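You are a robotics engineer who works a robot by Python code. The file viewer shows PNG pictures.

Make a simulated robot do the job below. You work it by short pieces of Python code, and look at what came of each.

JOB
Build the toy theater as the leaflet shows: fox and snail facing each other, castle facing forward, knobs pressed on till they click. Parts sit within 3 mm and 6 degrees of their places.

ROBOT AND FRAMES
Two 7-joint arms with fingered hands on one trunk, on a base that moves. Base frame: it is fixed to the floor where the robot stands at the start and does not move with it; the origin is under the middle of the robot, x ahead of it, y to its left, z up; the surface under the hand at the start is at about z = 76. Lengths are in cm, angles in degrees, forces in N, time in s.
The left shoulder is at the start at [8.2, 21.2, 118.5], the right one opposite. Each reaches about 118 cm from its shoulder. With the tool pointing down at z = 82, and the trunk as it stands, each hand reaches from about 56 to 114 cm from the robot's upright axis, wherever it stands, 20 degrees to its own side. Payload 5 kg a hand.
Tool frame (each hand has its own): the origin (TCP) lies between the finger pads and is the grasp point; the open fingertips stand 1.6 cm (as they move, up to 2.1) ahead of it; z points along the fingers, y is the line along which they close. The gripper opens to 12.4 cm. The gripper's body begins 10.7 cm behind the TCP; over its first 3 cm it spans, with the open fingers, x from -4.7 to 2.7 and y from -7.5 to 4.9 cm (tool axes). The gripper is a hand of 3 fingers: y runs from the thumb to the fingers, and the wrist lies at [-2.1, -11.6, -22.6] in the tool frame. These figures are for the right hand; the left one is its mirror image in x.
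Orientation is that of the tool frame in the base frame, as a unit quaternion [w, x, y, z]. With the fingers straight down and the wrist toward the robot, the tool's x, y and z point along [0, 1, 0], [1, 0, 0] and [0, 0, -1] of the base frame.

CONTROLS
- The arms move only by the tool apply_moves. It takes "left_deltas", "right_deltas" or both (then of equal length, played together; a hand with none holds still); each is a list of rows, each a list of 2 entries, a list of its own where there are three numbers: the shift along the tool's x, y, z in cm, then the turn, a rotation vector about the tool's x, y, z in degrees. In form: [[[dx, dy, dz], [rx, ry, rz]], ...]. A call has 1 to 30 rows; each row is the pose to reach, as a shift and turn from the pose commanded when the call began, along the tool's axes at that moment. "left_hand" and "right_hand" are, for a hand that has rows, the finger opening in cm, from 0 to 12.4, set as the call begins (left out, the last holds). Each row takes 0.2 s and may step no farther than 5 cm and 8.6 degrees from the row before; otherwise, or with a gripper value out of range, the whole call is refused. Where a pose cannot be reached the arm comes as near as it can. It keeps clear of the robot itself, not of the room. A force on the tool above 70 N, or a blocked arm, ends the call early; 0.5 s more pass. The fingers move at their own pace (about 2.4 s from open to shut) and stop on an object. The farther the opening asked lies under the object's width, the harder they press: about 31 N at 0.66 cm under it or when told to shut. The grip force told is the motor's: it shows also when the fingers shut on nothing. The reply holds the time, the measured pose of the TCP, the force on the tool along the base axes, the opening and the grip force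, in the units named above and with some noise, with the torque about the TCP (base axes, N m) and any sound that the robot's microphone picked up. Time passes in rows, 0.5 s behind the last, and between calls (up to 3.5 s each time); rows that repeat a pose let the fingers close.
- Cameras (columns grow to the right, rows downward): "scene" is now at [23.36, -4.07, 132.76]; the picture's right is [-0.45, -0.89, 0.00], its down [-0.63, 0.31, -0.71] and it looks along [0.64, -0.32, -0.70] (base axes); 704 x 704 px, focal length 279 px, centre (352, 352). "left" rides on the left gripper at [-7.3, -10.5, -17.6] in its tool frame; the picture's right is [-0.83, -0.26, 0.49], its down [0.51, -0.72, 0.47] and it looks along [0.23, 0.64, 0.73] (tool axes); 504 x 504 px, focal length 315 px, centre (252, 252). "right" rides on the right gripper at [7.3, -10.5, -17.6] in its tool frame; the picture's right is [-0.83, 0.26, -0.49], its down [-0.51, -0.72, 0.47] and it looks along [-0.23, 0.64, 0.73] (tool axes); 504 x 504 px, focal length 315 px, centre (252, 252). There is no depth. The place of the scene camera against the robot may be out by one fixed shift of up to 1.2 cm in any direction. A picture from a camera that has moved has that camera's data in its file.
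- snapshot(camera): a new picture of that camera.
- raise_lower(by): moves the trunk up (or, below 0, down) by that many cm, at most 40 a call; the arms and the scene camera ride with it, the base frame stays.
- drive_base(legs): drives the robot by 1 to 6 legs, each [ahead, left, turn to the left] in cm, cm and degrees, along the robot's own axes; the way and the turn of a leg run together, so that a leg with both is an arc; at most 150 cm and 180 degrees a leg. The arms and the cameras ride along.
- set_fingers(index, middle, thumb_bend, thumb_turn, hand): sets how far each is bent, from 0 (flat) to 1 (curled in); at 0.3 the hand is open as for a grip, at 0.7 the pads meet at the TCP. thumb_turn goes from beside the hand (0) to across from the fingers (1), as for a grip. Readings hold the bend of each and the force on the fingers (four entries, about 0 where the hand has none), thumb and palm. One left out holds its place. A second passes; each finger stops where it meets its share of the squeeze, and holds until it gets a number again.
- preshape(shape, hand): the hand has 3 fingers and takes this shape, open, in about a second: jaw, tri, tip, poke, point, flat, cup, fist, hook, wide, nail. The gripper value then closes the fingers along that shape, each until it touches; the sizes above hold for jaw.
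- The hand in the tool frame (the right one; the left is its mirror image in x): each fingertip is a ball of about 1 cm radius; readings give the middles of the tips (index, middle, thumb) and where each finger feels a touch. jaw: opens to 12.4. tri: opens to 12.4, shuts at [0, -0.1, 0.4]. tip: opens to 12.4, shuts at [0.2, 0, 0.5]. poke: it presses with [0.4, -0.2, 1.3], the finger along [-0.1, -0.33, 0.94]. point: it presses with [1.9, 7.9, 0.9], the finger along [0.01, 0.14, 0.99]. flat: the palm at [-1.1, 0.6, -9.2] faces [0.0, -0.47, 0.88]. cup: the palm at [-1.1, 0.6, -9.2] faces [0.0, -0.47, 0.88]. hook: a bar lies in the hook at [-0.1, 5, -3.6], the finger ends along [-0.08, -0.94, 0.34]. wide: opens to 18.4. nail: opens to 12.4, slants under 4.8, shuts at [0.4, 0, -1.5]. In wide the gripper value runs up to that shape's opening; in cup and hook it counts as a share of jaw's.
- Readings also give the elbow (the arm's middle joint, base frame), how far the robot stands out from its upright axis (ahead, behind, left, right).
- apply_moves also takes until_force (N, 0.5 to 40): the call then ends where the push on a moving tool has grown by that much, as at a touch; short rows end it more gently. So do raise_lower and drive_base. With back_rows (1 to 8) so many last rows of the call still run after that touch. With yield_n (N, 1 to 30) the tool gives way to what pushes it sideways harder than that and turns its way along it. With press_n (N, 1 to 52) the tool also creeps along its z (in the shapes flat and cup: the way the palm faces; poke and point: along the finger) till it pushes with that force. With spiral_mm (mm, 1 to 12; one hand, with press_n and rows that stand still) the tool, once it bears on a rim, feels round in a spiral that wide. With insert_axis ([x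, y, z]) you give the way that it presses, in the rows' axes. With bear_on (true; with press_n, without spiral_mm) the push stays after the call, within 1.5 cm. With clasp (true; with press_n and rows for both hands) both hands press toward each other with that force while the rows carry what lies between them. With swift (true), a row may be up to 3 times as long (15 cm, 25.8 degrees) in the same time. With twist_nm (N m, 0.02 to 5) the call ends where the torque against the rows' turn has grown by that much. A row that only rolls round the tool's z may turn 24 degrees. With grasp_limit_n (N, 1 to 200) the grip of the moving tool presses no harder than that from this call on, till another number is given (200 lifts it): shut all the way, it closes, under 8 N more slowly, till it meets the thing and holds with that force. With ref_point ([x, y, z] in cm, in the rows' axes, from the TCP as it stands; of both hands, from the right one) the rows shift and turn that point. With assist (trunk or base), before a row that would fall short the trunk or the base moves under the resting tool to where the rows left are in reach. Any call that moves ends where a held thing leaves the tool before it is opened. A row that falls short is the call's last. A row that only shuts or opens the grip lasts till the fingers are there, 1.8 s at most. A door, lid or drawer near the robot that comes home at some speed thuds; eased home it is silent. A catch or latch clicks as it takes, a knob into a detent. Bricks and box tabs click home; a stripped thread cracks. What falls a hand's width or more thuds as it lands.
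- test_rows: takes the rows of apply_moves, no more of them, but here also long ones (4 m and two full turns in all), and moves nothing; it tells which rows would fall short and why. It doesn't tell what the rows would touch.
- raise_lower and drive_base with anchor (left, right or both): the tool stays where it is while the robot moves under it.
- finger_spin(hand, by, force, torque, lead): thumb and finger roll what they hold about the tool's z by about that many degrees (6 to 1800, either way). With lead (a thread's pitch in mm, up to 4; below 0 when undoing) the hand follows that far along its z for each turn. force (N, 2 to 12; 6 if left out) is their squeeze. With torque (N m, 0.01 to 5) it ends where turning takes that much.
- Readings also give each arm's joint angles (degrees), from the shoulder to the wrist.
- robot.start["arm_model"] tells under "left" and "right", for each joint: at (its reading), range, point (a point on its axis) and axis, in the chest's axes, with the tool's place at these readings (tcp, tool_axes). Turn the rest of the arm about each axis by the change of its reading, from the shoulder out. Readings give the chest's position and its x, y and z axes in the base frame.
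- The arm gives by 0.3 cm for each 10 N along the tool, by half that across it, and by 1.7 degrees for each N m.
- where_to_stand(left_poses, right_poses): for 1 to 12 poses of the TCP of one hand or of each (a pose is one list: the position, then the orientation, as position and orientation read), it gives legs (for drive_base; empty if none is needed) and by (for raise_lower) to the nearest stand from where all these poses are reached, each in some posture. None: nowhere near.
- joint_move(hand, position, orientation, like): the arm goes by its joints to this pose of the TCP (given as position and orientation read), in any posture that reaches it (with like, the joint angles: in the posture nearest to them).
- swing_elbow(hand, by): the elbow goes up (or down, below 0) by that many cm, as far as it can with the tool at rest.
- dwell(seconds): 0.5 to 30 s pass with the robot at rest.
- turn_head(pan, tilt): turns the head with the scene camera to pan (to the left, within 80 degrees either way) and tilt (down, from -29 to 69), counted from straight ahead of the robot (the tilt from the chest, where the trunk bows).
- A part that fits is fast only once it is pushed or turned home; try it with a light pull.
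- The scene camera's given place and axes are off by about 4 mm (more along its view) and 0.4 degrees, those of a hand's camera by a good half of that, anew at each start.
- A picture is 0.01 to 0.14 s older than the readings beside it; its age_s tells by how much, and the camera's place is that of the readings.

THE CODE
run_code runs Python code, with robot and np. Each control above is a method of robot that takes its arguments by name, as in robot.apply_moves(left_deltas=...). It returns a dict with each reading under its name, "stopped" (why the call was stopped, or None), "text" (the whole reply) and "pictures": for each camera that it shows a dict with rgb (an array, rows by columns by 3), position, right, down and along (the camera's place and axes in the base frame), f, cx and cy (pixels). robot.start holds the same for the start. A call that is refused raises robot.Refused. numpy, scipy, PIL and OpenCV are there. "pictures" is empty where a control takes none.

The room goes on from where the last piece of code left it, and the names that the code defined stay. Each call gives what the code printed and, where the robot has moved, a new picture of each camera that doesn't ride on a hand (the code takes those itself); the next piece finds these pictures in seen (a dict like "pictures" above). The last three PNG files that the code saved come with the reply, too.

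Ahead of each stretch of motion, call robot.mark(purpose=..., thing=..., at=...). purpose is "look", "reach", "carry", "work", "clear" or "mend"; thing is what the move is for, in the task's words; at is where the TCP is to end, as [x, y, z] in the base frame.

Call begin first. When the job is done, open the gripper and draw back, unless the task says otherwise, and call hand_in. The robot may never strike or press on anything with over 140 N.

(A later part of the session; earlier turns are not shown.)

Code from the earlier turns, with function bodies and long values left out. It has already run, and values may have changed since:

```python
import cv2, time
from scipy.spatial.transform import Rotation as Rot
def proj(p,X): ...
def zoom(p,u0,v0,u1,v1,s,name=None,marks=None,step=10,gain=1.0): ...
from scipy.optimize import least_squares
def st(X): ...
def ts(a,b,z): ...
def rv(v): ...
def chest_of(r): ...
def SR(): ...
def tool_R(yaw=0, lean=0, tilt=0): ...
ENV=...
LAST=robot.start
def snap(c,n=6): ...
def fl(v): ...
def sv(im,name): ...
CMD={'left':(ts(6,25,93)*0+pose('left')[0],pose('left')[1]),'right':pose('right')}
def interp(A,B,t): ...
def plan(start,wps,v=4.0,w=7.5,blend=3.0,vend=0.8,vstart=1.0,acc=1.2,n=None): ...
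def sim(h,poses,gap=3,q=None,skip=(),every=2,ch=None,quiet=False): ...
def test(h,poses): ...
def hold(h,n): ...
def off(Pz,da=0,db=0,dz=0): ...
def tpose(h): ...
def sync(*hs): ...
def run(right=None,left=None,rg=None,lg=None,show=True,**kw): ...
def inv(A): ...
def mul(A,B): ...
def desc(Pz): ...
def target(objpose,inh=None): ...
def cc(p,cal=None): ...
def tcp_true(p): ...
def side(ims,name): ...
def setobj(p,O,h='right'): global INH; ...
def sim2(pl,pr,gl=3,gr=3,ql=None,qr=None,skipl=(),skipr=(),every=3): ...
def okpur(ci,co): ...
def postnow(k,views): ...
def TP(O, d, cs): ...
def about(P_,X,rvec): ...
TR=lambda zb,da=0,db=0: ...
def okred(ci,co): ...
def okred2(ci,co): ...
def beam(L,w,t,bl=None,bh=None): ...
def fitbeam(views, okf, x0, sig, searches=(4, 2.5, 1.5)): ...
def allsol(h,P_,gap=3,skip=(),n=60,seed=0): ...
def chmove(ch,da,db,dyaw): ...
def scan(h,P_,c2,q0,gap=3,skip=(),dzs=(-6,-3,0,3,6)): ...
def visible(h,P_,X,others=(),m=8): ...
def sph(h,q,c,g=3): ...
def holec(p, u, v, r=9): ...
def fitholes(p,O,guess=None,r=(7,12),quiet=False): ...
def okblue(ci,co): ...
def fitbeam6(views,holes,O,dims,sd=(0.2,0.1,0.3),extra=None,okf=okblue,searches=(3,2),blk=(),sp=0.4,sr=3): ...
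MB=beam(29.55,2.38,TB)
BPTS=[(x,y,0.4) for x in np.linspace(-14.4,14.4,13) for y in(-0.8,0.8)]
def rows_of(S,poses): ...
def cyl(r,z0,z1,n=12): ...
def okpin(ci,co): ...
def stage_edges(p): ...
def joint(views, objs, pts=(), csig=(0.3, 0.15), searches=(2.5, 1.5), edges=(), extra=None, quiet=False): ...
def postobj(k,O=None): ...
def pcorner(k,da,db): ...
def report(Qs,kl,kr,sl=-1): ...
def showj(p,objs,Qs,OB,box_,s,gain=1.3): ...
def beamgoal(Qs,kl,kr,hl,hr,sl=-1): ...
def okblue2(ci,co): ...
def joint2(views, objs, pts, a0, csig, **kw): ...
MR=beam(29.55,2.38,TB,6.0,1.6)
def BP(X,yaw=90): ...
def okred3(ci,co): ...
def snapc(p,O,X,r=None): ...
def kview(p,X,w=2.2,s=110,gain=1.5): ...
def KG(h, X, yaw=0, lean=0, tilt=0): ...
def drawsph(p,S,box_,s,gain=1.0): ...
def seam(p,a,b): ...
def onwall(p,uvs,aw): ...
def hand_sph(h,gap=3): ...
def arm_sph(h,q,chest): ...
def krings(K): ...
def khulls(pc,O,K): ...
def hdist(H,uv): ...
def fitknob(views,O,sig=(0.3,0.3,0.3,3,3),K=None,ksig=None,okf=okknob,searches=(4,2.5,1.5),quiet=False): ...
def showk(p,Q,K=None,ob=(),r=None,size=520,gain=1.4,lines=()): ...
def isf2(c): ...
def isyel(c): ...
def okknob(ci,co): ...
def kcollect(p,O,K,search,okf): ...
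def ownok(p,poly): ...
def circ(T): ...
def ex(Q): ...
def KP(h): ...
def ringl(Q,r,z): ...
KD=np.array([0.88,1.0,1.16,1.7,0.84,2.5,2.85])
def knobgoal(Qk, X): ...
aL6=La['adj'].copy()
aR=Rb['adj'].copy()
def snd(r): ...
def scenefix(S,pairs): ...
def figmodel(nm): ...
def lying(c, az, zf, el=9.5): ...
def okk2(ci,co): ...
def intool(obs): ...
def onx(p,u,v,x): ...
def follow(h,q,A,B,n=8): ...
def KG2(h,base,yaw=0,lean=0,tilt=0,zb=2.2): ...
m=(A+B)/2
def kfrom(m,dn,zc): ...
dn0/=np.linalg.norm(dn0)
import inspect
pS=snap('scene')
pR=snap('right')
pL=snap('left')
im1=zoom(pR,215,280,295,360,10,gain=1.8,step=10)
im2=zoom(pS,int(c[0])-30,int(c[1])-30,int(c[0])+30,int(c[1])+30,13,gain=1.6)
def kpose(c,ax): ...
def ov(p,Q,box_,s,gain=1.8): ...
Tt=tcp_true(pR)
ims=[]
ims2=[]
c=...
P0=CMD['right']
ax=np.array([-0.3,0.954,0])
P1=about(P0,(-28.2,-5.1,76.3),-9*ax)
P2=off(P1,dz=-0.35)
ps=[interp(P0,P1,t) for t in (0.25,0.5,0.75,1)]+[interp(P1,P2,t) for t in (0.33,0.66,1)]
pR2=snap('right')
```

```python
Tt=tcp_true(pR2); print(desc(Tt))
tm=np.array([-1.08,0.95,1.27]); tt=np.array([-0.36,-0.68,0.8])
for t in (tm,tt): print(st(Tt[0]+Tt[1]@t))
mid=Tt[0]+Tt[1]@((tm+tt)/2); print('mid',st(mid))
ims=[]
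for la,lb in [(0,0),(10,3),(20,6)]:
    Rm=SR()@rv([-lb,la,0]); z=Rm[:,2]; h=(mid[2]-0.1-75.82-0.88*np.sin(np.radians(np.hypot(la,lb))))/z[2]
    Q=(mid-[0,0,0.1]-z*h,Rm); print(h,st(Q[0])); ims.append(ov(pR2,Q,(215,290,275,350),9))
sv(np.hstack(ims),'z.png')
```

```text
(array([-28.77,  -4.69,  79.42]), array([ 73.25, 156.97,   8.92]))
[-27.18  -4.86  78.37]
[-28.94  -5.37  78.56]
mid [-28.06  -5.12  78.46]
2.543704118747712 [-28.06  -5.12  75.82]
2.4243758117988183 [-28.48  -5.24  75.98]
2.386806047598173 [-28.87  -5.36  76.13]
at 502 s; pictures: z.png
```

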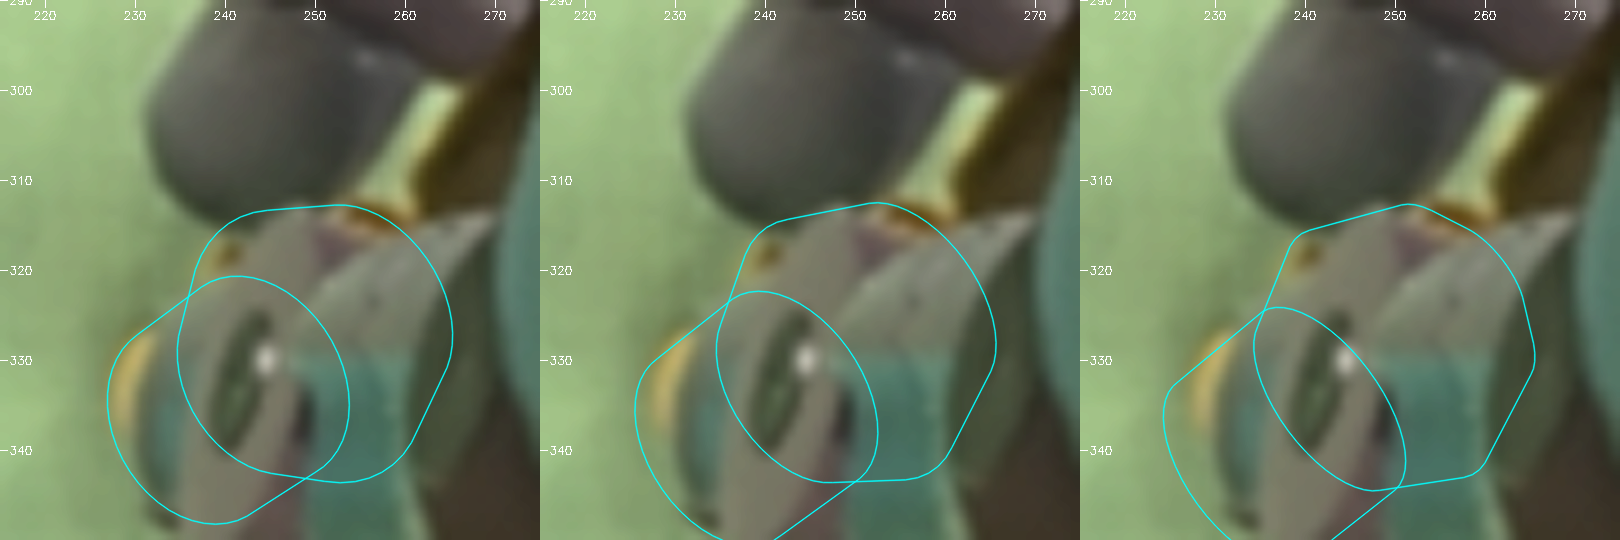

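```python
sync(); P0=CMD['right']
baseD=ts(-28.06,-5.12,75.82)
def KG3(h,base,yaw=0,lean=0,tilt=0,zt=2.15,x=0.25,y=0.15):
    # zt: TCP height over the knob's base; knob axis at tool (-+x, y)
    Rm=tool_R(yaw,lean,tilt); return (base+[0,0,zt-0.6]-Rm@np.array([x if h=='left' else -x,y,0.6]),Rm)
P1=KG3('right',baseD,40,zt=3.2)
ps=hold('right',4)+[interp(P0,P1,t) for t in (0.2,0.5,0.8,1,1)]
sim('right',ps,gap=3.8,skip=('kD','table'),quiet=True)
robot.mark(purpose='mend',thing='yellow knob',at=fl(P1[0]))
r=run(right=ps,rg=3.8)
pR3=snap('right'); sv(zoom(pR3,195,260,315,380,7,gain=1.6),'z.png')
```

```text
sim right 9 rows hand (5.6, 'lstand', 7) arm (17.6, 'prack', 0) err 0.0 margin 9 q [  80.   47. -120.  133.    4.  -56.   77.]
right at [-28.49  -5.09  79.05] err [-0.16 -0.06  0.03] rot [-0.07 -0.32  0.  ]
t 508.0 stopped: None
  right F [-0.08 -0.44 -0.9 ] T [ 0.01 -0.01  0.03] gap 3.63 grip 0.2 [0.0, 0.0, 0.0, 0.0, 0.0, 0.1] tips [[0.85, 2.91, 0.54], [-1.62, 2.79, 0.54], [0.03, -3.02, 0.44]] touch None
     q [79.0, 47.7, -119.9, 133.4, 2.9, -56.5, 77.1] [(-0.0, 'kD'), (18.4, 'prack')]
at 511 s; pictures: scene, z.png
```

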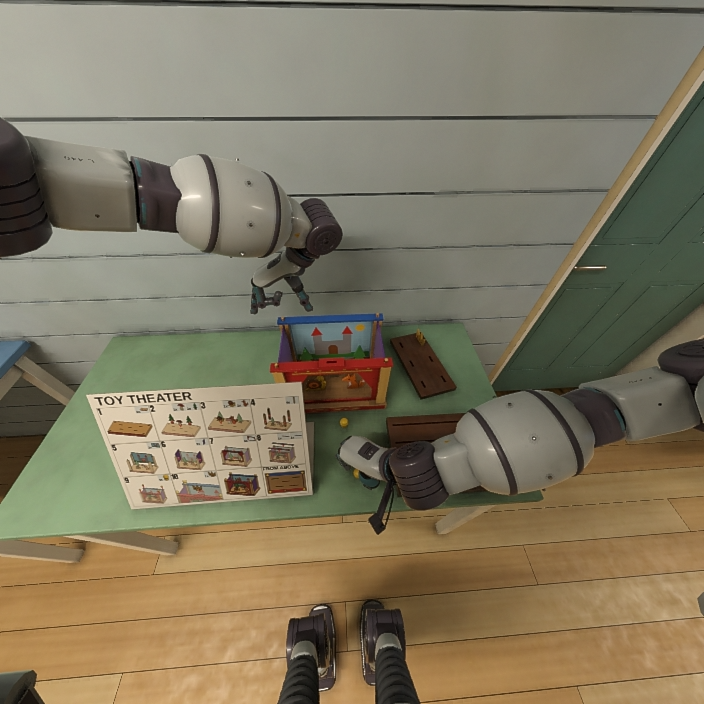

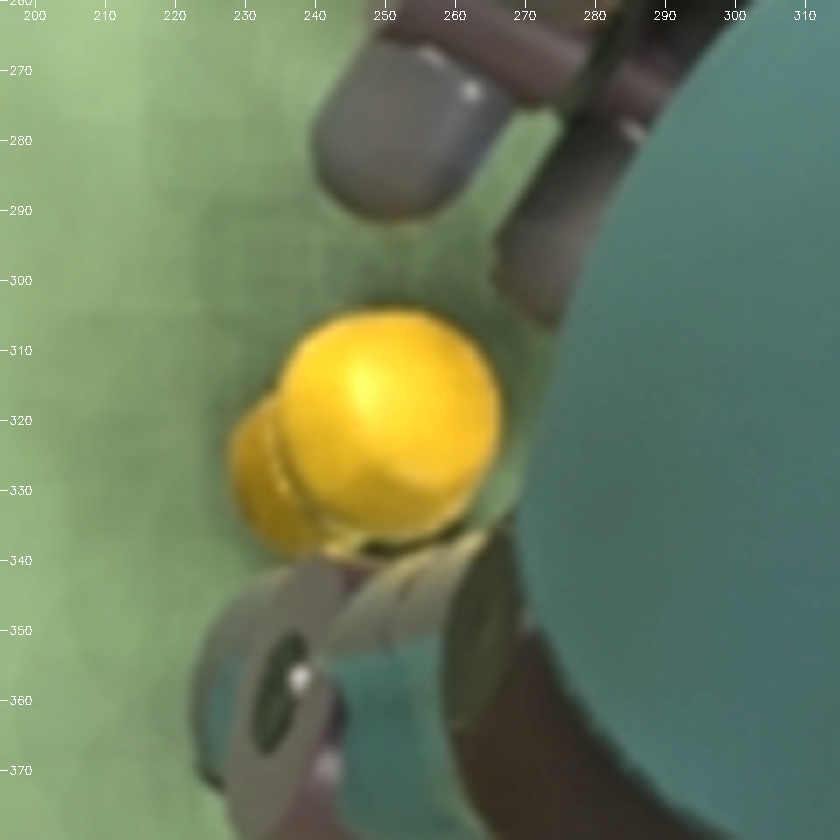

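```python
Tt=tcp_true(pR3)
Qd,_,ob=fitknob([pR3],(baseD,SR()),sig=(0.3,0.3,0.01,0.2,0.2))
print('in tool',(Qd[0]+[0,0,1.7]-Tt[0])@Tt[1], desc(Tt))
tips=np.array(LAST['right_fingertips']); S=np.c_[tips@Tt[1].T+Tt[0],np.full(3,0.9)]
im=drawsph(pR3,S,np.array((195,260,315,380)),7,gain=1.6)
pc=cc(pR3)
for H in khulls(pc,Qd,KD): cv2.polylines(im,[np.round(((H-[195,260])*7-0.5)*16).astype(np.int32)],True,(255,0,255),1,cv2.LINE_AA,4)
sv(im,'z.png'); print(MR,MB,BPTS if 'BPTS' in globals() else '')
```

```text
knob n [[16, 29]] rms 0.4 base [-27.96  -5.1   75.82] ridge [-27.95  -5.1   77.52] lean(a,b) [ 0.1 -0.1] sd [0.02 0.01 0.01 0.19 0.2 ] 
in tool [-0.34  0.39  1.54] (array([-28.48,  -5.09,  79.06]), array([ 75.95, 162.83,   0.14]))
[{'V0': array([[-14.78,  -1.19,   0.  ],
       [ 14.78,  -1.19,   0.  ],
       [ 14.78,  -1.19,   0.8 ],
       [-14.78,  -1.19,   0.8 ]]), 'V1': array([[-14.78,   1.19,   0.  ],
       [ 14.78,   1.19,   0.  ],
       [ 14.78,   1.19,   0.8 ],
       [-14.78,   1.19,   0.8 ]]), 'N': array([[ 0.,  0., -1.],
       [ 1.,  0.,  0.],
       [ 0.,  0.,  1.],
       [-1.,  0.,  0.]]), 'ny': array([0., 1., 0.])}, {'V0': array([[-3.  , -1.19,  0.  ],
       [ 3.  , -1.19,  0.  ],
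       [ 3.  , -1.19,  1.6 ],
       [-3.  , -1.19,  1.6 ]]), 'V1': array([[-3.  ,  1.19,  0.  ],
       [ 3.  ,  1.19,  0.  ],
       [ 3.  ,  1.19,  1.6 ],
       [-3.  ,  1.19,  1.6 ]]), 'N': array([[ 0.,  0., -1.],
       [ 1.,  0.,  0.],
       [ 0.,  0.,  1.],
       [-1.,  0.,  0.]]), 'ny': array([0., 1., 0.])}] [{'V0': array([[-14.78,  -1.19,   0.  ],
       [ 14.78,  -1.19,   0.  ],
       [ 14.78,  -1.19,   0.8 ],
       [-14.78,  -1.19,   0.8 ]]), 'V1': array([[-14.78,   1.19,   0.  ],
       [ 14.78,   1.19,   0.  ],
       [ 14.78,   1.19,   0.8 ],
       [-14.78,   1.19,   0.8 ]]), 'N': array([[ 0.,  0., -1.],
       [ 1.,  0.,  0.],
       [ 0.,  0.,  1.],
       [-1.,  0.,  0.]]), 'ny': array([0., 1., 0.])}] [(np.float64(-14.4), -0.8, 0.4), (np.float64(-14.4), 0.8, 0.4), (np.float64(-12.0), -0.8, 0.4), (np.float64(-12.0), 0.8, 0.4), (np.float64(-9.600000000000001), -0.8, 0.4), (np.float64(-9.600000000000001), 0.8, 0.4), (np.float64(-7.200000000000001), -0.8, 0.4), (np.float64(-7.200000000000001), 0.8, 0.4), (np.float64(-4.800000000000001), -0.8, 0.4), (np.float64(-4.800000000000001), 0.8, 0.4), (np.float64(-2.4000000000000004), -0.8, 0.4), (np.float64(-2.4000000000000004), 0.8, 0.4), (np.float64(-1.7763568394002505e-15), -0.8, 0.4), (np.float64(-1.7763568394002505e-15), 0.8, 0.4), (np.float64(2.4000000000000004), -0.8, 0.4), (np.float64(2.4000000000000004), 0.8, 0.4), (np.float64(4.799999999999999), -0.8, 0.4), (np.float64(4.799999999999999), 0.8, 0.4), (np.float64(7.1999999999999975), -0.8, 0.4), (np.float64(7.1999999999999975), 0.8, 0.4), (np.float64(9.6), -0.8, 0.4), (np.float64(9.6), 0.8, 0.4), (np.float64(11.999999999999998), -0.8, 0.4), (np.float64(11.999999999999998), 0.8, 0.4), (np.float64(14.4), -0.8, 0.4), (np.float64(14.4), 0.8, 0.4)]
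at 511 s; pictures: z.png
```

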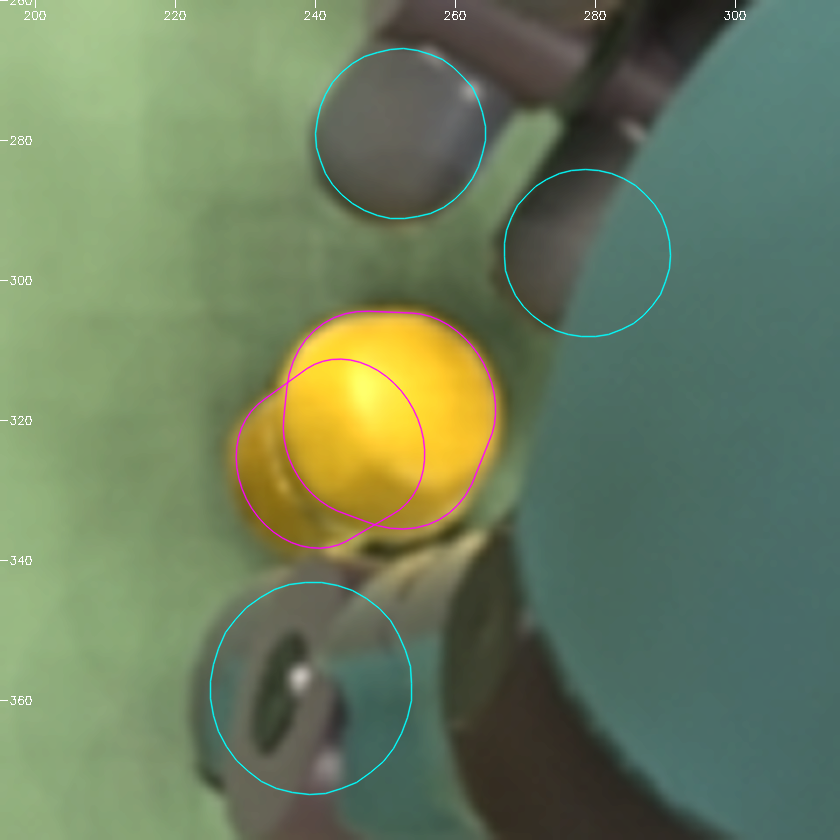

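```python
sync(); P0=CMD['right']
P1=(ts(-28.42,-5.04,78.05),tool_R(40))
robot.mark(purpose='reach',thing='yellow knob',at=fl(P1[0]))
r=run(right=[interp(P0,P1,t) for t in (0.35,0.7,0.92,1,1)],until_force=2.5)
print(LAST['right_fingertips'])
```

```text
right at [-28.09  -5.1   77.99] err [ 0.33 -0.06 -0.06] rot [0.09 0.2  0.04]
t 514.6 stopped: None
  right F [0.06 0.85 0.5 ] T [ 0.02  0.01 -0.02] gap 3.63 grip 0.1 [0.0, 0.0, 0.1, 0.1, 0.0, 0.0] tips [[0.85, 2.91, 0.54], [-1.62, 2.79, 0.54], [0.03, -3.02, 0.44]] touch None
     q [78.3, 47.3, -119.7, 131.9, 3.0, -55.4, 77.1] [(0.1, 'kD'), (17.3, 'prack')]
[[0.85, 2.91, 0.54], [-1.62, 2.79, 0.54], [0.03, -3.02, 0.44]]
at 515 s; pictures: scene
```

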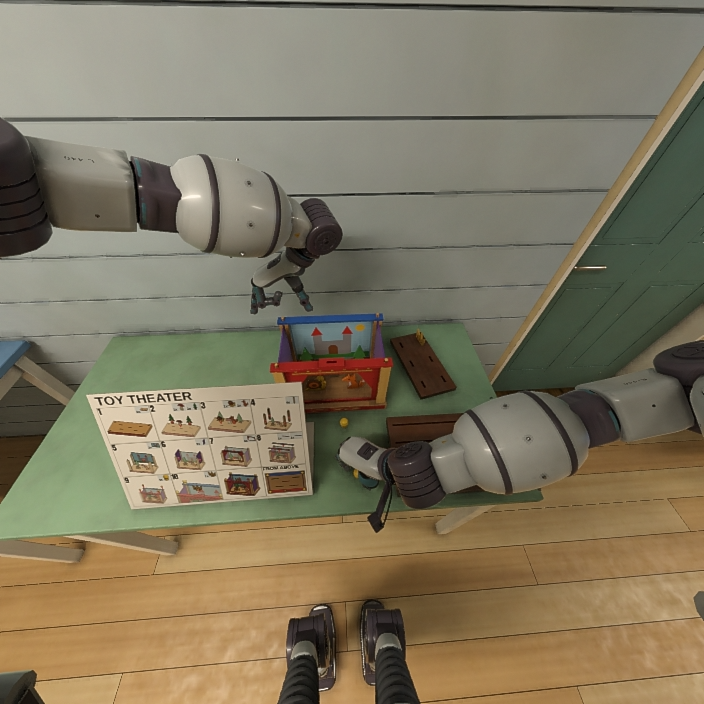

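```python
pR4=snap('right'); Tt=tcp_true(pR4)
KD=np.array([0.9,0.95,1.2,1.7,0.9,2.5,2.9])
Qd,_,ob=fitknob([pR4,pR3],(Qd[0],SR()),sig=(0.3,0.3,0.3,0.2,0.2))
print('in tool',(Qd[0]+[0,0,1.7]-Tt[0])@Tt[1], desc(Tt))
S=np.c_[tips@Tt[1].T+Tt[0],[0.92,0.92,1.05]]
im=drawsph(pR4,np.vstack([S,np.r_[Qd[0]+[0,0,1.7],1.2]]),np.array((195,260,315,380)),7,gain=1.6); sv(im,'z.png')
```

```text
knob n [[18, 30], [16, 31]] rms 0.67 base [-28.06  -5.19  75.98] ridge [-28.06  -5.19  77.68] lean(a,b) [0. 0.] sd [0.06 0.01 0.09 0.19 0.2 ] 
in tool [-0.09 -0.03  0.32] (array([-28.1,  -5.1,  78. ]), array([ -75.94, -162.96,    0.  ]))
at 519 s; pictures: z.png
```

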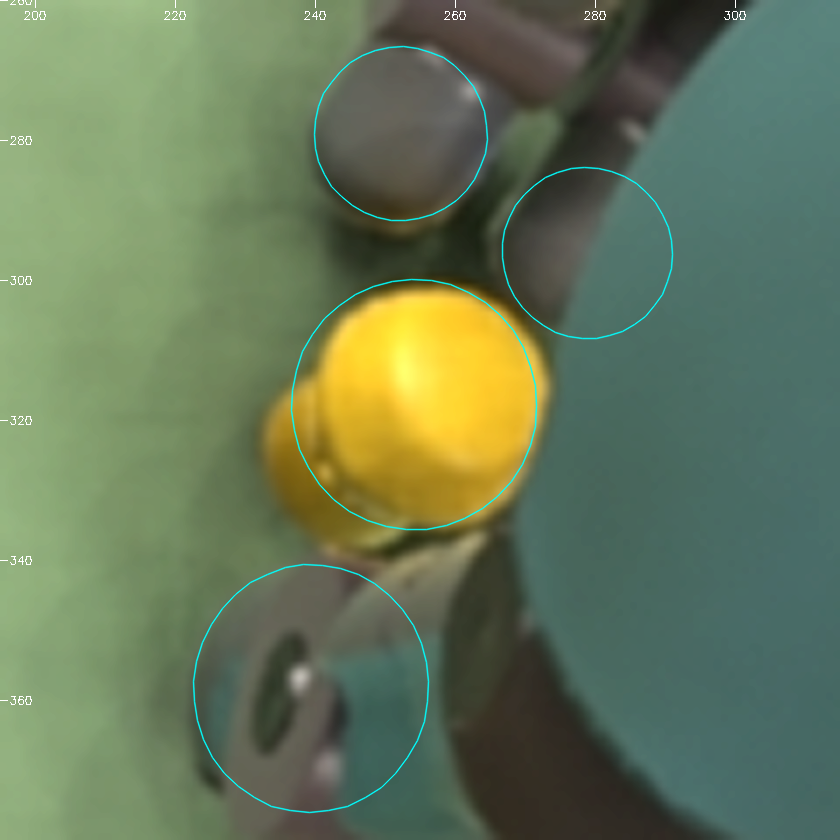

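```python
KD=np.array([0.9,1.0,1.19,1.7,0.86,2.5,2.87])
sync(); robot.mark(purpose='reach',thing='yellow knob',at=fl(CMD['right'][0]))
r=run(right=hold('right',5),rg=0,grasp_limit_n=5)
T=LAST.get('right_touch'); 
if T and all(t is not None for t in T): print(circ(T))
pR5=snap('right'); sv(zoom(pR5,195,260,315,380,7,gain=1.6),'z.png')
```

```text
right at [-28.1   -5.1   77.99] err [ 0.    0.   -0.01] rot [0. 0. 0.]
t 523.6 stopped: None
  right F [-0.15  0.07 -0.1 ] T [-0.01 -0.    0.02] gap 0.84 grip 3.6 [1.1, 2.4, 0.0, 0.0, 3.1, 0.1] tips [[0.85, 0.94, 0.46], [-1.59, 1.38, 0.47], [-0.07, -1.6, 0.43]] touch [[0.17, 0.47, 0.51], [-1.13, 0.88, 0.34], [-0.29, -0.85, 0.38]]
     q [78.3, 47.3, -119.7, 132.0, 3.0, -55.4, 77.1] [(-0.9, 'kD'), (17.4, 'prack')]
(array([-0.68,  0.03]), np.float64(0.9620017392399973))
at 526 s; pictures: scene, z.png
```

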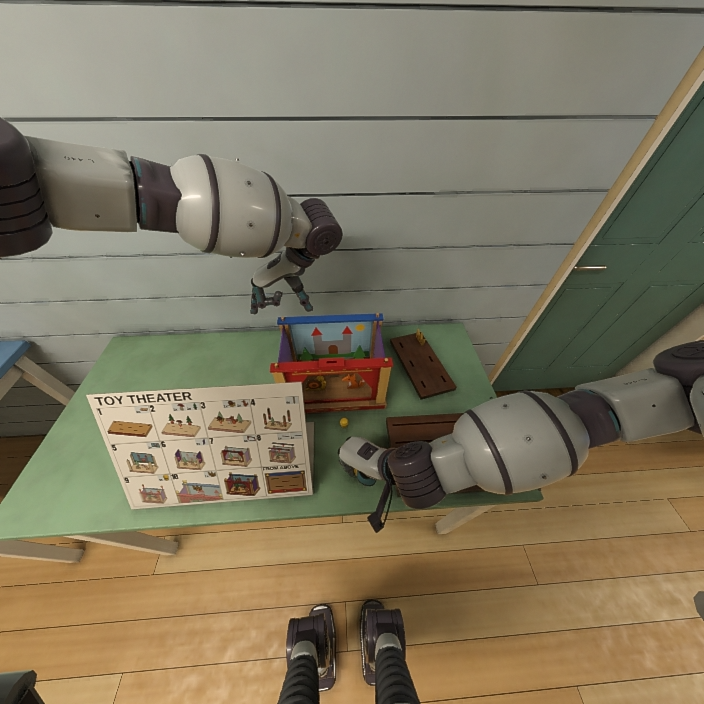

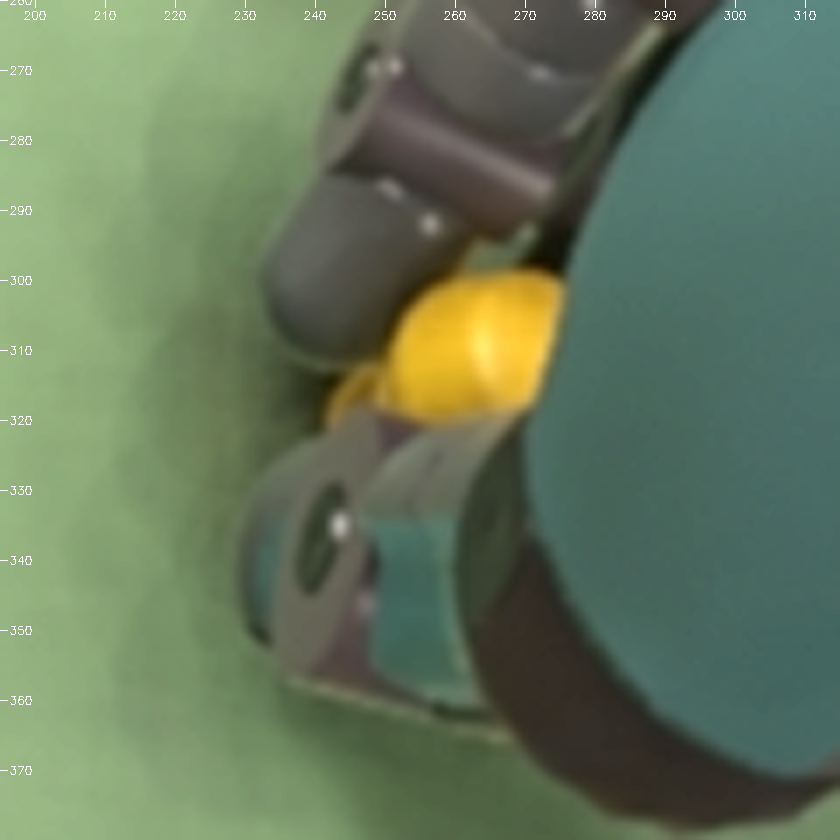

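```python
Tt=tcp_true(pR5); ims=[]
def kin(x,y,zb,lx=0,ly=0):
    z=np.array([np.tan(np.radians(lx)),np.tan(np.radians(ly)),-1]); z/=np.linalg.norm(z); xx=np.cross([0,1,0],z); xx/=np.linalg.norm(xx)
    c=np.array([x,y,0.42]); return mul(Tt,(c-z*(zb-0.42),np.stack([xx,np.cross(z,xx),z],1)))
for zb in (2.02,1.6,1.25):
    ims.append(ov(pR5,kin(-0.68,0.03,zb),(230,285,290,345),9,gain=1.5))
sv(np.hstack(ims),'z.png')
pS2=snap('scene'); sv(zoom(pS2,335,455,375,495,20,gain=1.5),'s.png')
```

```text
at 530 s; pictures: z.png, s.png
```

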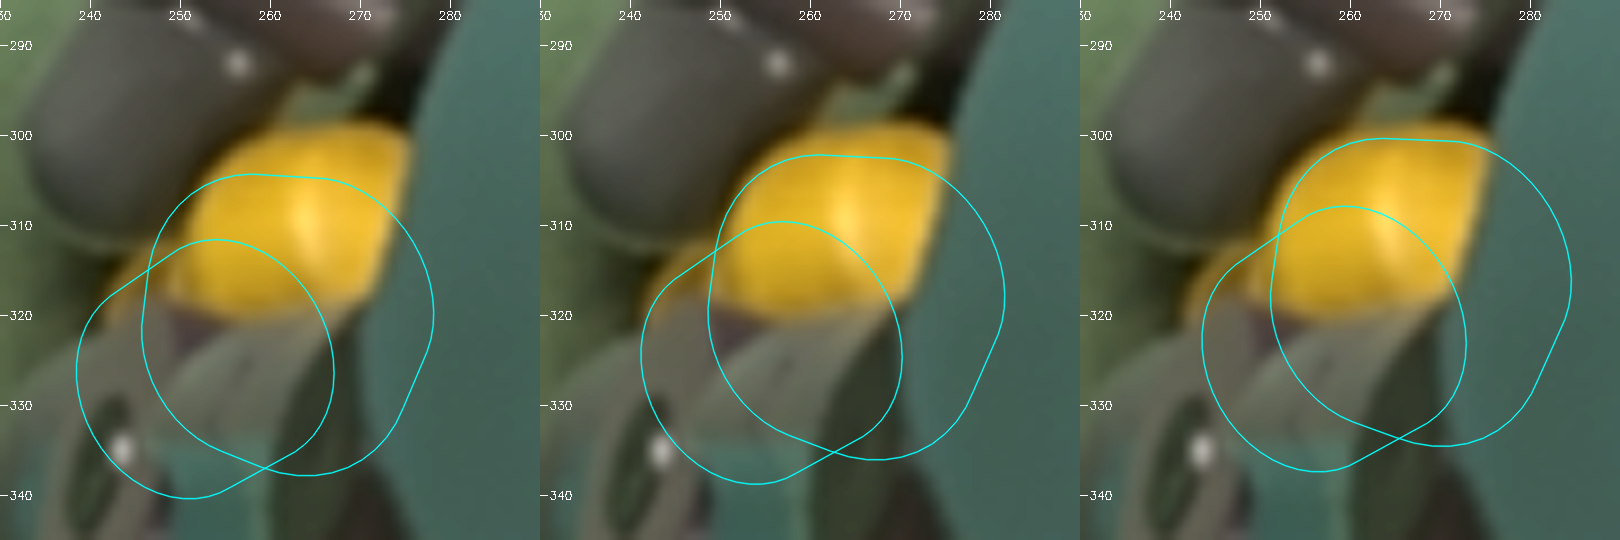

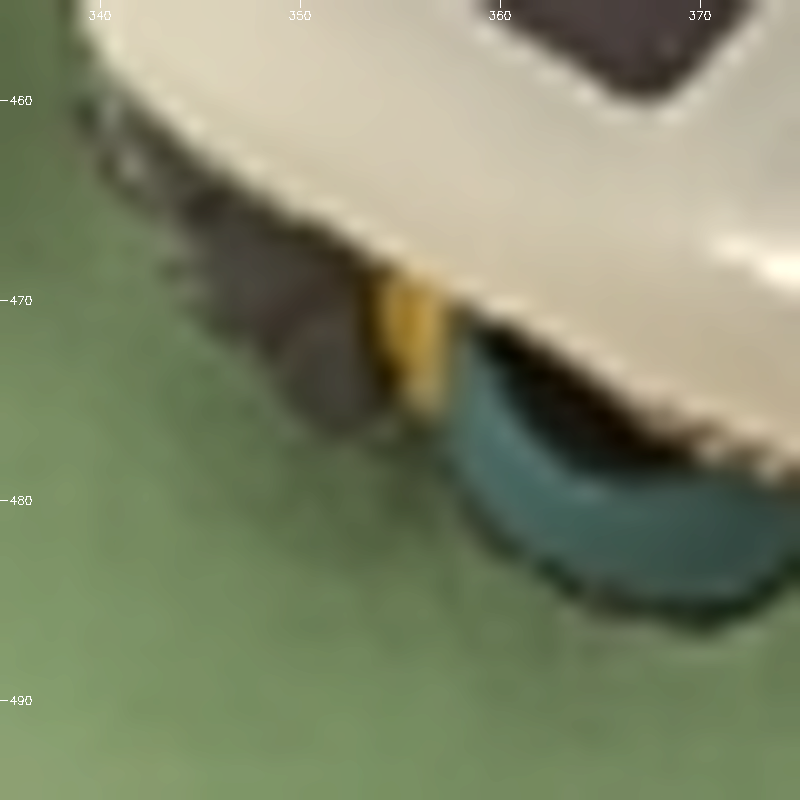

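```python
pR6=snap('right',n=10); Tt=tcp_true(pR6)
r=robot.snapshot(camera='right'); print({k:v for k,v in r.items() if 'touch' in k or 'tips' in k})
im=zoom(pR6,232,288,284,330,20,gain=1.5,step=5); sv(im,'z.png')
```

```text
{}
at 536 s; pictures: z.png
```

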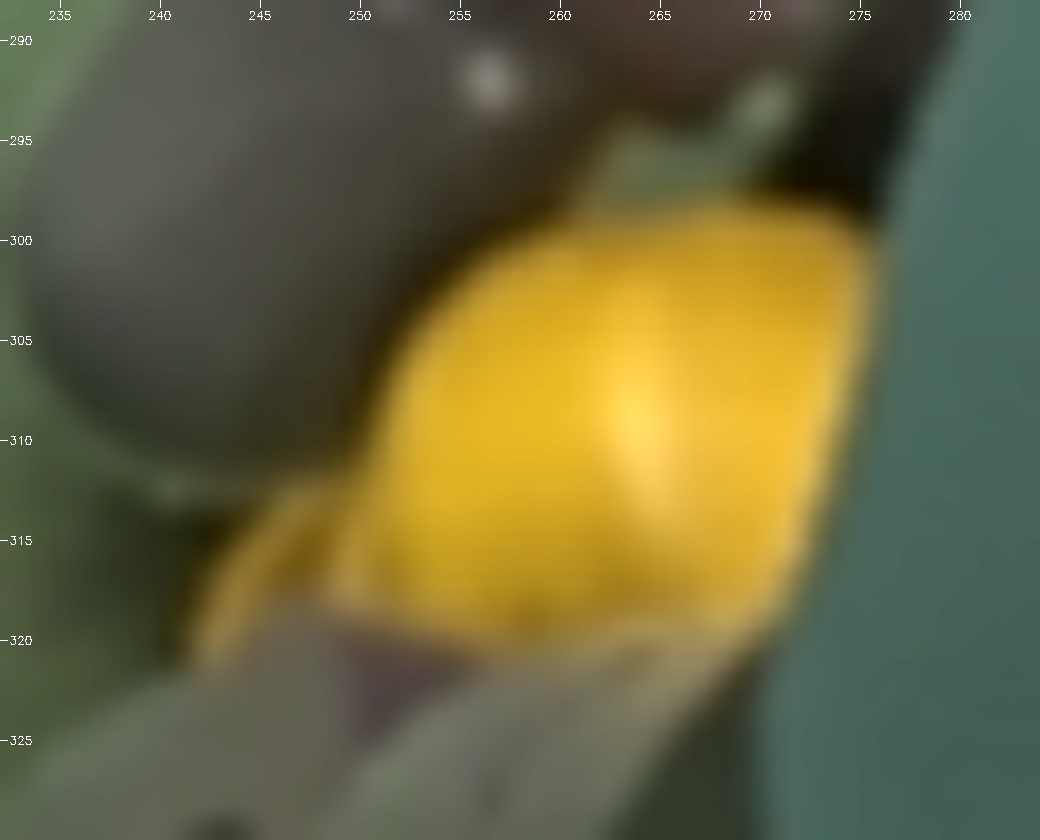

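```python
def fitin(p,hp,sp_,x0,sg,quiet=False):
    global Tt
    Tt=tcp_true(p); pc=cc(p); hp=np.array(hp,float).reshape(-1,2); sp_=np.array(sp_,float).reshape(-1,2)
    def res(x):
        Hs=khulls(pc,kin(*x),KD)
        return np.r_[hdist(Hs[1],hp)/0.5,hdist(Hs[0],sp_)/0.5 if len(sp_) else [],(x-x0)/sg]
    h=np.array([0.02,0.02,0.02,0.7,0.7])
    jac=lambda x: np.stack([(res(x+h[i]*np.eye(5)[i])-res(x-h[i]*np.eye(5)[i]))/(2*h[i]) for i in range(5)],1)
    so=least_squares(res,np.array(x0,float),jac=jac,x_scale=sg)
    if not quiet: print('x,y,zb,lx,ly',so.x,'sd',np.sqrt(np.diag(np.linalg.inv(so.jac.T@so.jac))),'res',so.fun.round(1))
    return so.x
hp=[(250.2,310),(251.2,306),(253.2,302.5),(256.5,300),(260,298.9),(264,298.7),(268,298.0),(272,298.0),(275,299)]
sp_=[(241.2,320),(242,317),(243.8,314.3),(246.3,312)]
ims=[]
for x0,sg in (([-0.68,0.03,1.3,0,0],[0.08,0.08,0.4,15,15]),([-0.68,0.03,2.0,0,0],[0.3,0.3,0.03,15,15])):
    xk=fitin(pR6,hp,sp_,np.array(x0),np.array(sg)); ims.append(ov(pR6,kin(*xk),(230,285,290,345),12,gain=1.5))
side(ims,'z.png')
```

```text
x,y,zb,lx,ly [-0.53  0.1   1.32 -2.35  6.19] sd [0.04 0.07 0.1  1.22 2.48] res [ 0.7  0.7 -0.1 -0.8 -0.6 -0.9 -0.2  0.7  1.4  0.1  0.   0.2  0.7  1.9  0.9  0.  -0.2  0.4]
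x,y,zb,lx,ly [-0.81  0.63  1.99 -3.11  7.77] sd [0.02 0.03 0.03 1.28 2.61] res [ 0.8  0.9 -0.2 -1.  -0.6 -1.  -0.4  1.1  2.2  0.5  0.  -0.2  0.3 -0.4  2.  -0.3 -0.2  0.5]
at 536 s; pictures: z.png
```

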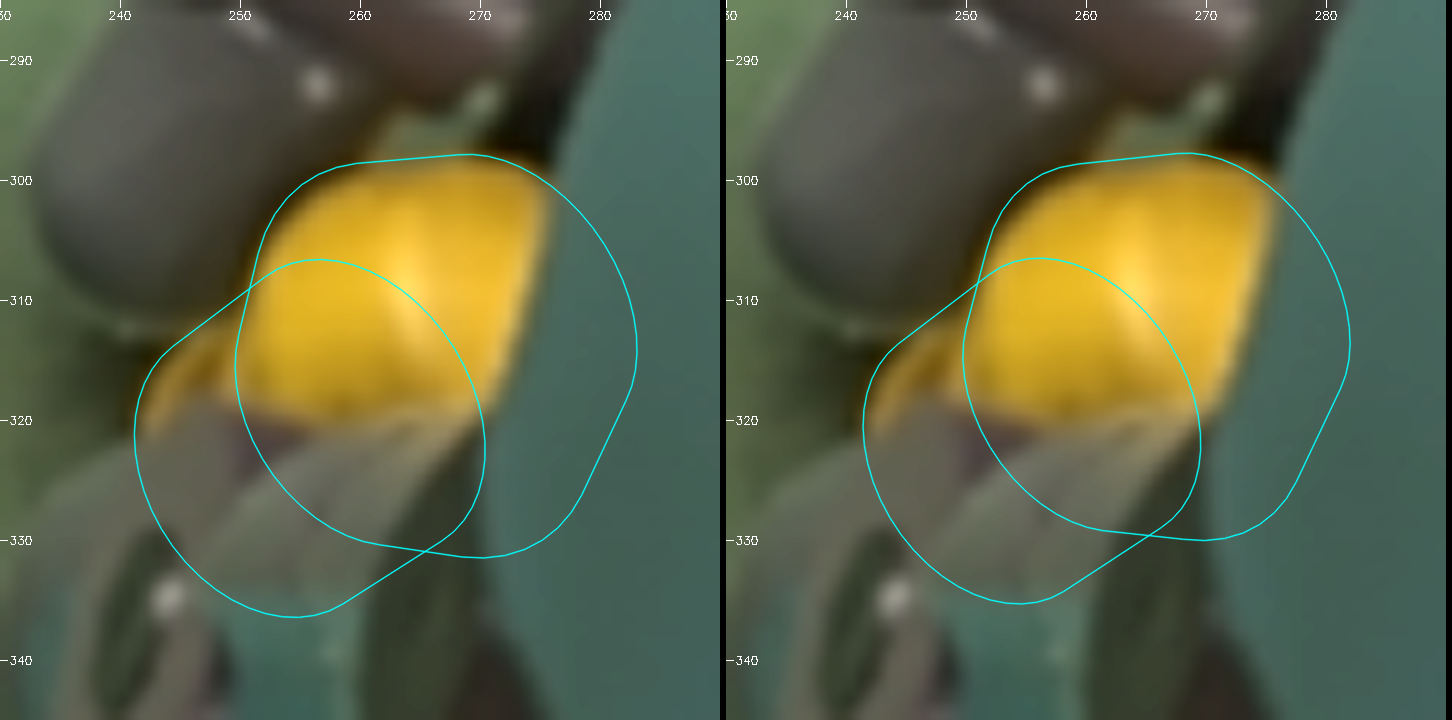

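```python
xk=np.array([-0.55,0.08,1.3,-2.3,6.0]); Tt=tcp_true(pR6); KIN=mul(inv(Tt),kin(*xk)); print(KIN)
print(st(np.array(LAST['left_elbow'])), st(np.array(LAST['right_elbow'])), st(cc(pL)['position']))
def KP(base,yaw,kin_=None,frac=1.0):
    # tool pose that has the knob's base at 'base' (base frame), the knob upright (frac of its tilt taken out)
    kin_=kin_ or KIN; Rm=tool_R(yaw); z=Rm@kin_[1][:,2]; ax=np.cross(z,[0,0,1]); n=np.linalg.norm(ax)
    if n>1e-6: Rm=Rot.from_rotvec(ax/n*np.arcsin(n)*frac).as_matrix()@Rm
    return (base-Rm@kin_[0],Rm)
sync(); ch=chest_of(LAST)
for yaw in (0,30,50,70,90):
    G=KP(ts(-8.2,13.2,99.0),yaw)
    ps=plan(CMD['right'],[(ts(-27,-5,95),tool_R(40)),(ts(-20,-2,106),tool_R((40+yaw)/2)),off(G,-1,-2,6),G])
    print('yaw',yaw); sim2([CMD['left']],ps,gl=11,gr=1,skipr=('kD','table'),every=0)
    print(np.round(sim('right',ps,gap=1,skip=('kD','table'),quiet=True)))
```

```text
(array([-0.51, -0.01,  1.29]), array([[-1.  ,  0.  , -0.04],
       [-0.  ,  0.99,  0.1 ],
       [ 0.04,  0.1 , -0.99]]))
[-17.27  34.76 139.95] [-31.64 -54.56 118.2 ] [ 16.02   2.53 118.31]
yaw 0
rows 16 min hh 7.0 L (2.5, 'blue') R (1.0, 'pFL') err 1.92
sim right 16 rows hand (1.0, 'pFL', 15) arm (14.5, 'leaflet', 15) err 1.92 margin 1 q [ 94.  16. -97. 117.  35. -97. 101.]
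[ 94.  16. -97. 117.  35. -97. 101.]
yaw 30
rows 16 min hh 7.1 L (2.5, 'blue') R (1.0, 'pFL') err 1.66
sim right 16 rows hand (1.0, 'pFL', 15) arm (14.0, 'leaflet', 15) err 1.66 margin 1 q [  96.   24. -100.  120.   35.  -71.   77.]
[  96.   24. -100.  120.   35.  -71.   77.]
yaw 50
rows 16 min hh 7.1 L (2.5, 'blue') R (1.0, 'pFL') err 1.47
sim right 16 rows hand (1.0, 'pFL', 15) arm (14.2, 'leaflet', 15) err 1.47 margin 1 q [  99.   28. -102.  119.   42.  -52.   57.]
[  99.   28. -102.  119.   42.  -52.   57.]
yaw 70
rows 16 min hh 6.8 L (2.5, 'blue') R (1.0, 'pFL') err 1.36
sim right 16 rows hand (1.0, 'pFL', 15) arm (15.4, 'leaflet', 15) err 1.36 margin 1 q [ 105.   29. -108.  114.   61.  -34.   29.]
[ 105.   29. -108.  114.   61.  -34.   29.]
yaw 90
rows 16 min hh 3.3 L (2.5, 'blue') R (1.0, 'pFL') err 1.34
sim right 16 rows hand (1.0, 'pFL', 15) arm (17.7, 'leaflet', 15) err 1.34 margin 1 q [ 107.   28. -111.  108.   98.  -29.  -19.]
[ 107.   28. -111.  108.   98.  -29.  -19.]
at 538 s; pictures: none, as the robot has not moved
```

```python
for yaw in (30,55,75):
    G=KP(ts(-8.2,13.2,99.0),yaw)
    ps=plan(CMD['right'],[(ts(-27.5,-5,83),tool_R(40)),(ts(-19,-4,93),tool_R(42)),(ts(-14.5,-2,103),tool_R(45)),off(G,-0.3,-3,4),G])
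    print('yaw',yaw); sim2([CMD['left']],ps,gl=11,gr=1,skipr=('kD','table'),every=0)
    sim('right',ps,gap=1,skip=('kD','table'),quiet=yaw!=55,every=1)
print(robot.start['arm_model']['right'])
```

```text
yaw 30
rows 15 min hh 8.3 L (2.5, 'blue') R (1.0, 'pFL') err 0.0
sim right 15 rows hand (1.0, 'pFL', 14) arm (13.9, 'leaflet', 14) err 0.0 margin 7 q [ 103.   23. -107.  120.   36.  -67.   83.]
yaw 55
rows 15 min hh 8.3 L (2.5, 'blue') R (1.0, 'pFL') err 0.0
    0 [-27.92  -5.07  79.5 ] [  80.   48. -119.  133.    5.  -56.   77.] 0.0 [(6.0, 'leaflet'), (18.8, 'prack')]
    1 [-27.44  -5.    82.06] [  82.   48. -119.  136.    8.  -57.   76.] 0.0 [(5.9, 'leaflet'), (20.6, 'leaflet')]
    2 [-25.64  -4.78  85.18] [  87.   48. -118.  137.   13.  -57.   74.] 0.0 [(5.7, 'leaflet'), (20.5, 'leaflet')]
    3 [-23.17  -4.49  88.1 ] [  91.   48. -117.  137.   20.  -55.   71.] 0.0 [(5.4, 'leaflet'), (19.9, 'leaflet')]
    4 [-20.69  -4.2   91.01] [  96.   48. -116.  136.   26.  -53.   69.] 0.0 [(5.1, 'leaflet'), (19.9, 'leaflet')]
    5 [-18.56  -3.75  94.16] [ 101.   48. -115.  135.   33.  -52.   66.] 0.0 [(4.0, 'redk'), (20.6, 'leaflet')]
    6 [-16.94  -3.09  97.57] [ 105.   47. -114.  135.   39.  -51.   63.] 0.0 [(3.1, 'redk'), (21.9, 'leaflet')]
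    7 [-15.38  -2.35 100.99] [ 109.   46. -113.  134.   46.  -50.   60.] 0.0 [(3.9, 'redk'), (23.4, 'leaflet')]
    8 [-13.61   0.07 103.16] [ 112.   43. -112.  131.   50.  -48.   58.] 0.0 [(4.2, 'leaflet'), (23.3, 'leaflet')]
    9 [-12.06   3.55 103.57] [ 111.   39. -111.  128.   49.  -47.   57.] 0.0 [(3.8, 'leaflet'), (21.6, 'leaflet')]
    10 [-10.57   6.92 103.91] [ 111.   35. -110.  125.   49.  -45.   56.] 0.0 [(4.1, 'leaflet'), (20.2, 'leaflet')]
    11 [ -9.42   9.76 103.82] [ 110.   32. -110.  122.   49.  -44.   55.] 0.0 [(4.9, 'pFL'), (18.9, 'leaflet')]
    12 [ -8.91  11.7  102.54] [ 108.   30. -109.  120.   47.  -43.   56.] 0.0 [(3.5, 'pFL'), (17.0, 'leaflet')]
    13 [ -8.8   12.77 101.14] [ 107.   28. -109.  119.   45.  -43.   56.] 0.0 [(1.9, 'pFL'), (15.4, 'leaflet')]
    14 [ -8.73  13.42 100.27] [ 106.   27. -109.  118.   44.  -44.   57.] 0.0 [(1.0, 'pFL'), (14.4, 'leaflet')]
sim right 15 rows hand (1.0, 'pFL', 14) arm (14.4, 'leaflet', 14) err 0.0 margin 7 q [ 106.   27. -109.  118.   44.  -44.   57.]
yaw 75
rows 15 min hh 6.8 L (2.5, 'blue') R (1.0, 'pFL') err 0.01
sim right 15 rows hand (1.0, 'pFL', 14) arm (15.9, 'leaflet', 14) err 0.01 margin 7 q [ 112.   27. -117.  113.   68.  -25.   24.]
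{'at': [34.59, 146.68, -37.69, 135.23, 56.28, -1.8, 75.14], 'range': [[-66.0, 170.0], [-23.0, 147.0], [-147.0, 147.0], [2.0, 144.0], [-164.0, 164.0], [-115.0, 115.0], [-172.0, 172.0]], 'point': [[2.0, -12.8, 0.0], [2.0, -21.17, 0.0], [-4.81, -29.06, 9.87], [-17.67, -49.29, 33.53], [-3.58, -51.55, 30.53], [24.34, -50.65, 19.51], [29.44, -50.65, 17.46]], 'axis': [[0.0, -1.0, 0.0], [-0.8233, 0.0, -0.5677], [-0.4743, -0.5494, 0.6879], [0.2565, 0.6612, 0.705], [0.9298, 0.0303, -0.3667], [0.3618, -0.2564, 0.8963], [0.9273, -0.0001, -0.3744]], 'slides': [False, False, False, False, False, False, False], 'tcp': [45.88, -48.51, 6.15], 'tool_axes': [[0.0001, 1.0, 0.0], [0.857, -0.0001, 0.5153], [0.5153, -0.0001, -0.857]]}
at 538 s; pictures: none, as the robot has not moved
```

```python
sync(); G=KP(ts(-7.8,10.8,101.0),65)
ps=plan(CMD['right'],[(ts(-27.6,-5,83),tool_R(40)),(ts(-19.5,-4,93),tool_R(44)),(ts(-15,-1.5,103.5),tool_R(50)),off(G,-0.8,-3,1.5),G],v=3.6,vstart=0.6,acc=0.9)
sim2([CMD['left']],ps,gl=11,gr=1,skipr=('kD','table'),every=0); sim('right',ps,gap=1,skip=('kD','table'),quiet=True); test('right',ps)
robot.mark(purpose='carry',thing='yellow knob',at=fl(KP(ts(-8.2,13.2,96.6),65)[0]))
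r=run(right=ps)
ENV.pop('kD',None)
pR=snap('right'); pL=snap('left')
sv(zoom(pR,100,150,400,450,3,gain=1.3,step=20),'r.png'); sv(zoom(pL,20,300,220,500,5,gain=1.3,step=20),'l.png')
```

```text
rows 16 min hh 8.4 L (2.5, 'blue') R (3.3, 'pFL') err 0.0
sim right 16 rows hand (3.3, 'pFL', 15) arm (17.7, 'leaflet', 15) err 0.0 margin 7 q [ 112.   30. -114.  117.   57.  -32.   40.]
test: every row is in reach
right at [ -8.68  10.95 102.43] err [-0.32  0.02  0.16] rot [-0.23  0.   -0.22]
t 545.5 stopped: None
  right F [-0.25  0.14  0.7 ] T [-0.02  0.01  0.03] gap 0.88 grip 4.9 [1.6, 4.1, 0.1, 0.0, 4.2, 0.0] tips [[0.82, 0.99, 0.44], [-1.57, 1.41, 0.35], [0.0, -1.52, 0.31]] touch [[0.14, 0.49, 0.3], [-1.04, 0.74, 0.27], [-0.36, -0.79, 0.25]]
     q [111.8, 30.5, -113.7, 117.4, 56.2, -33.0, 41.2] [(3.5, 'pFL'), (17.8, 'leaflet')]
at 551 s; pictures: scene, r.png, l.png
```

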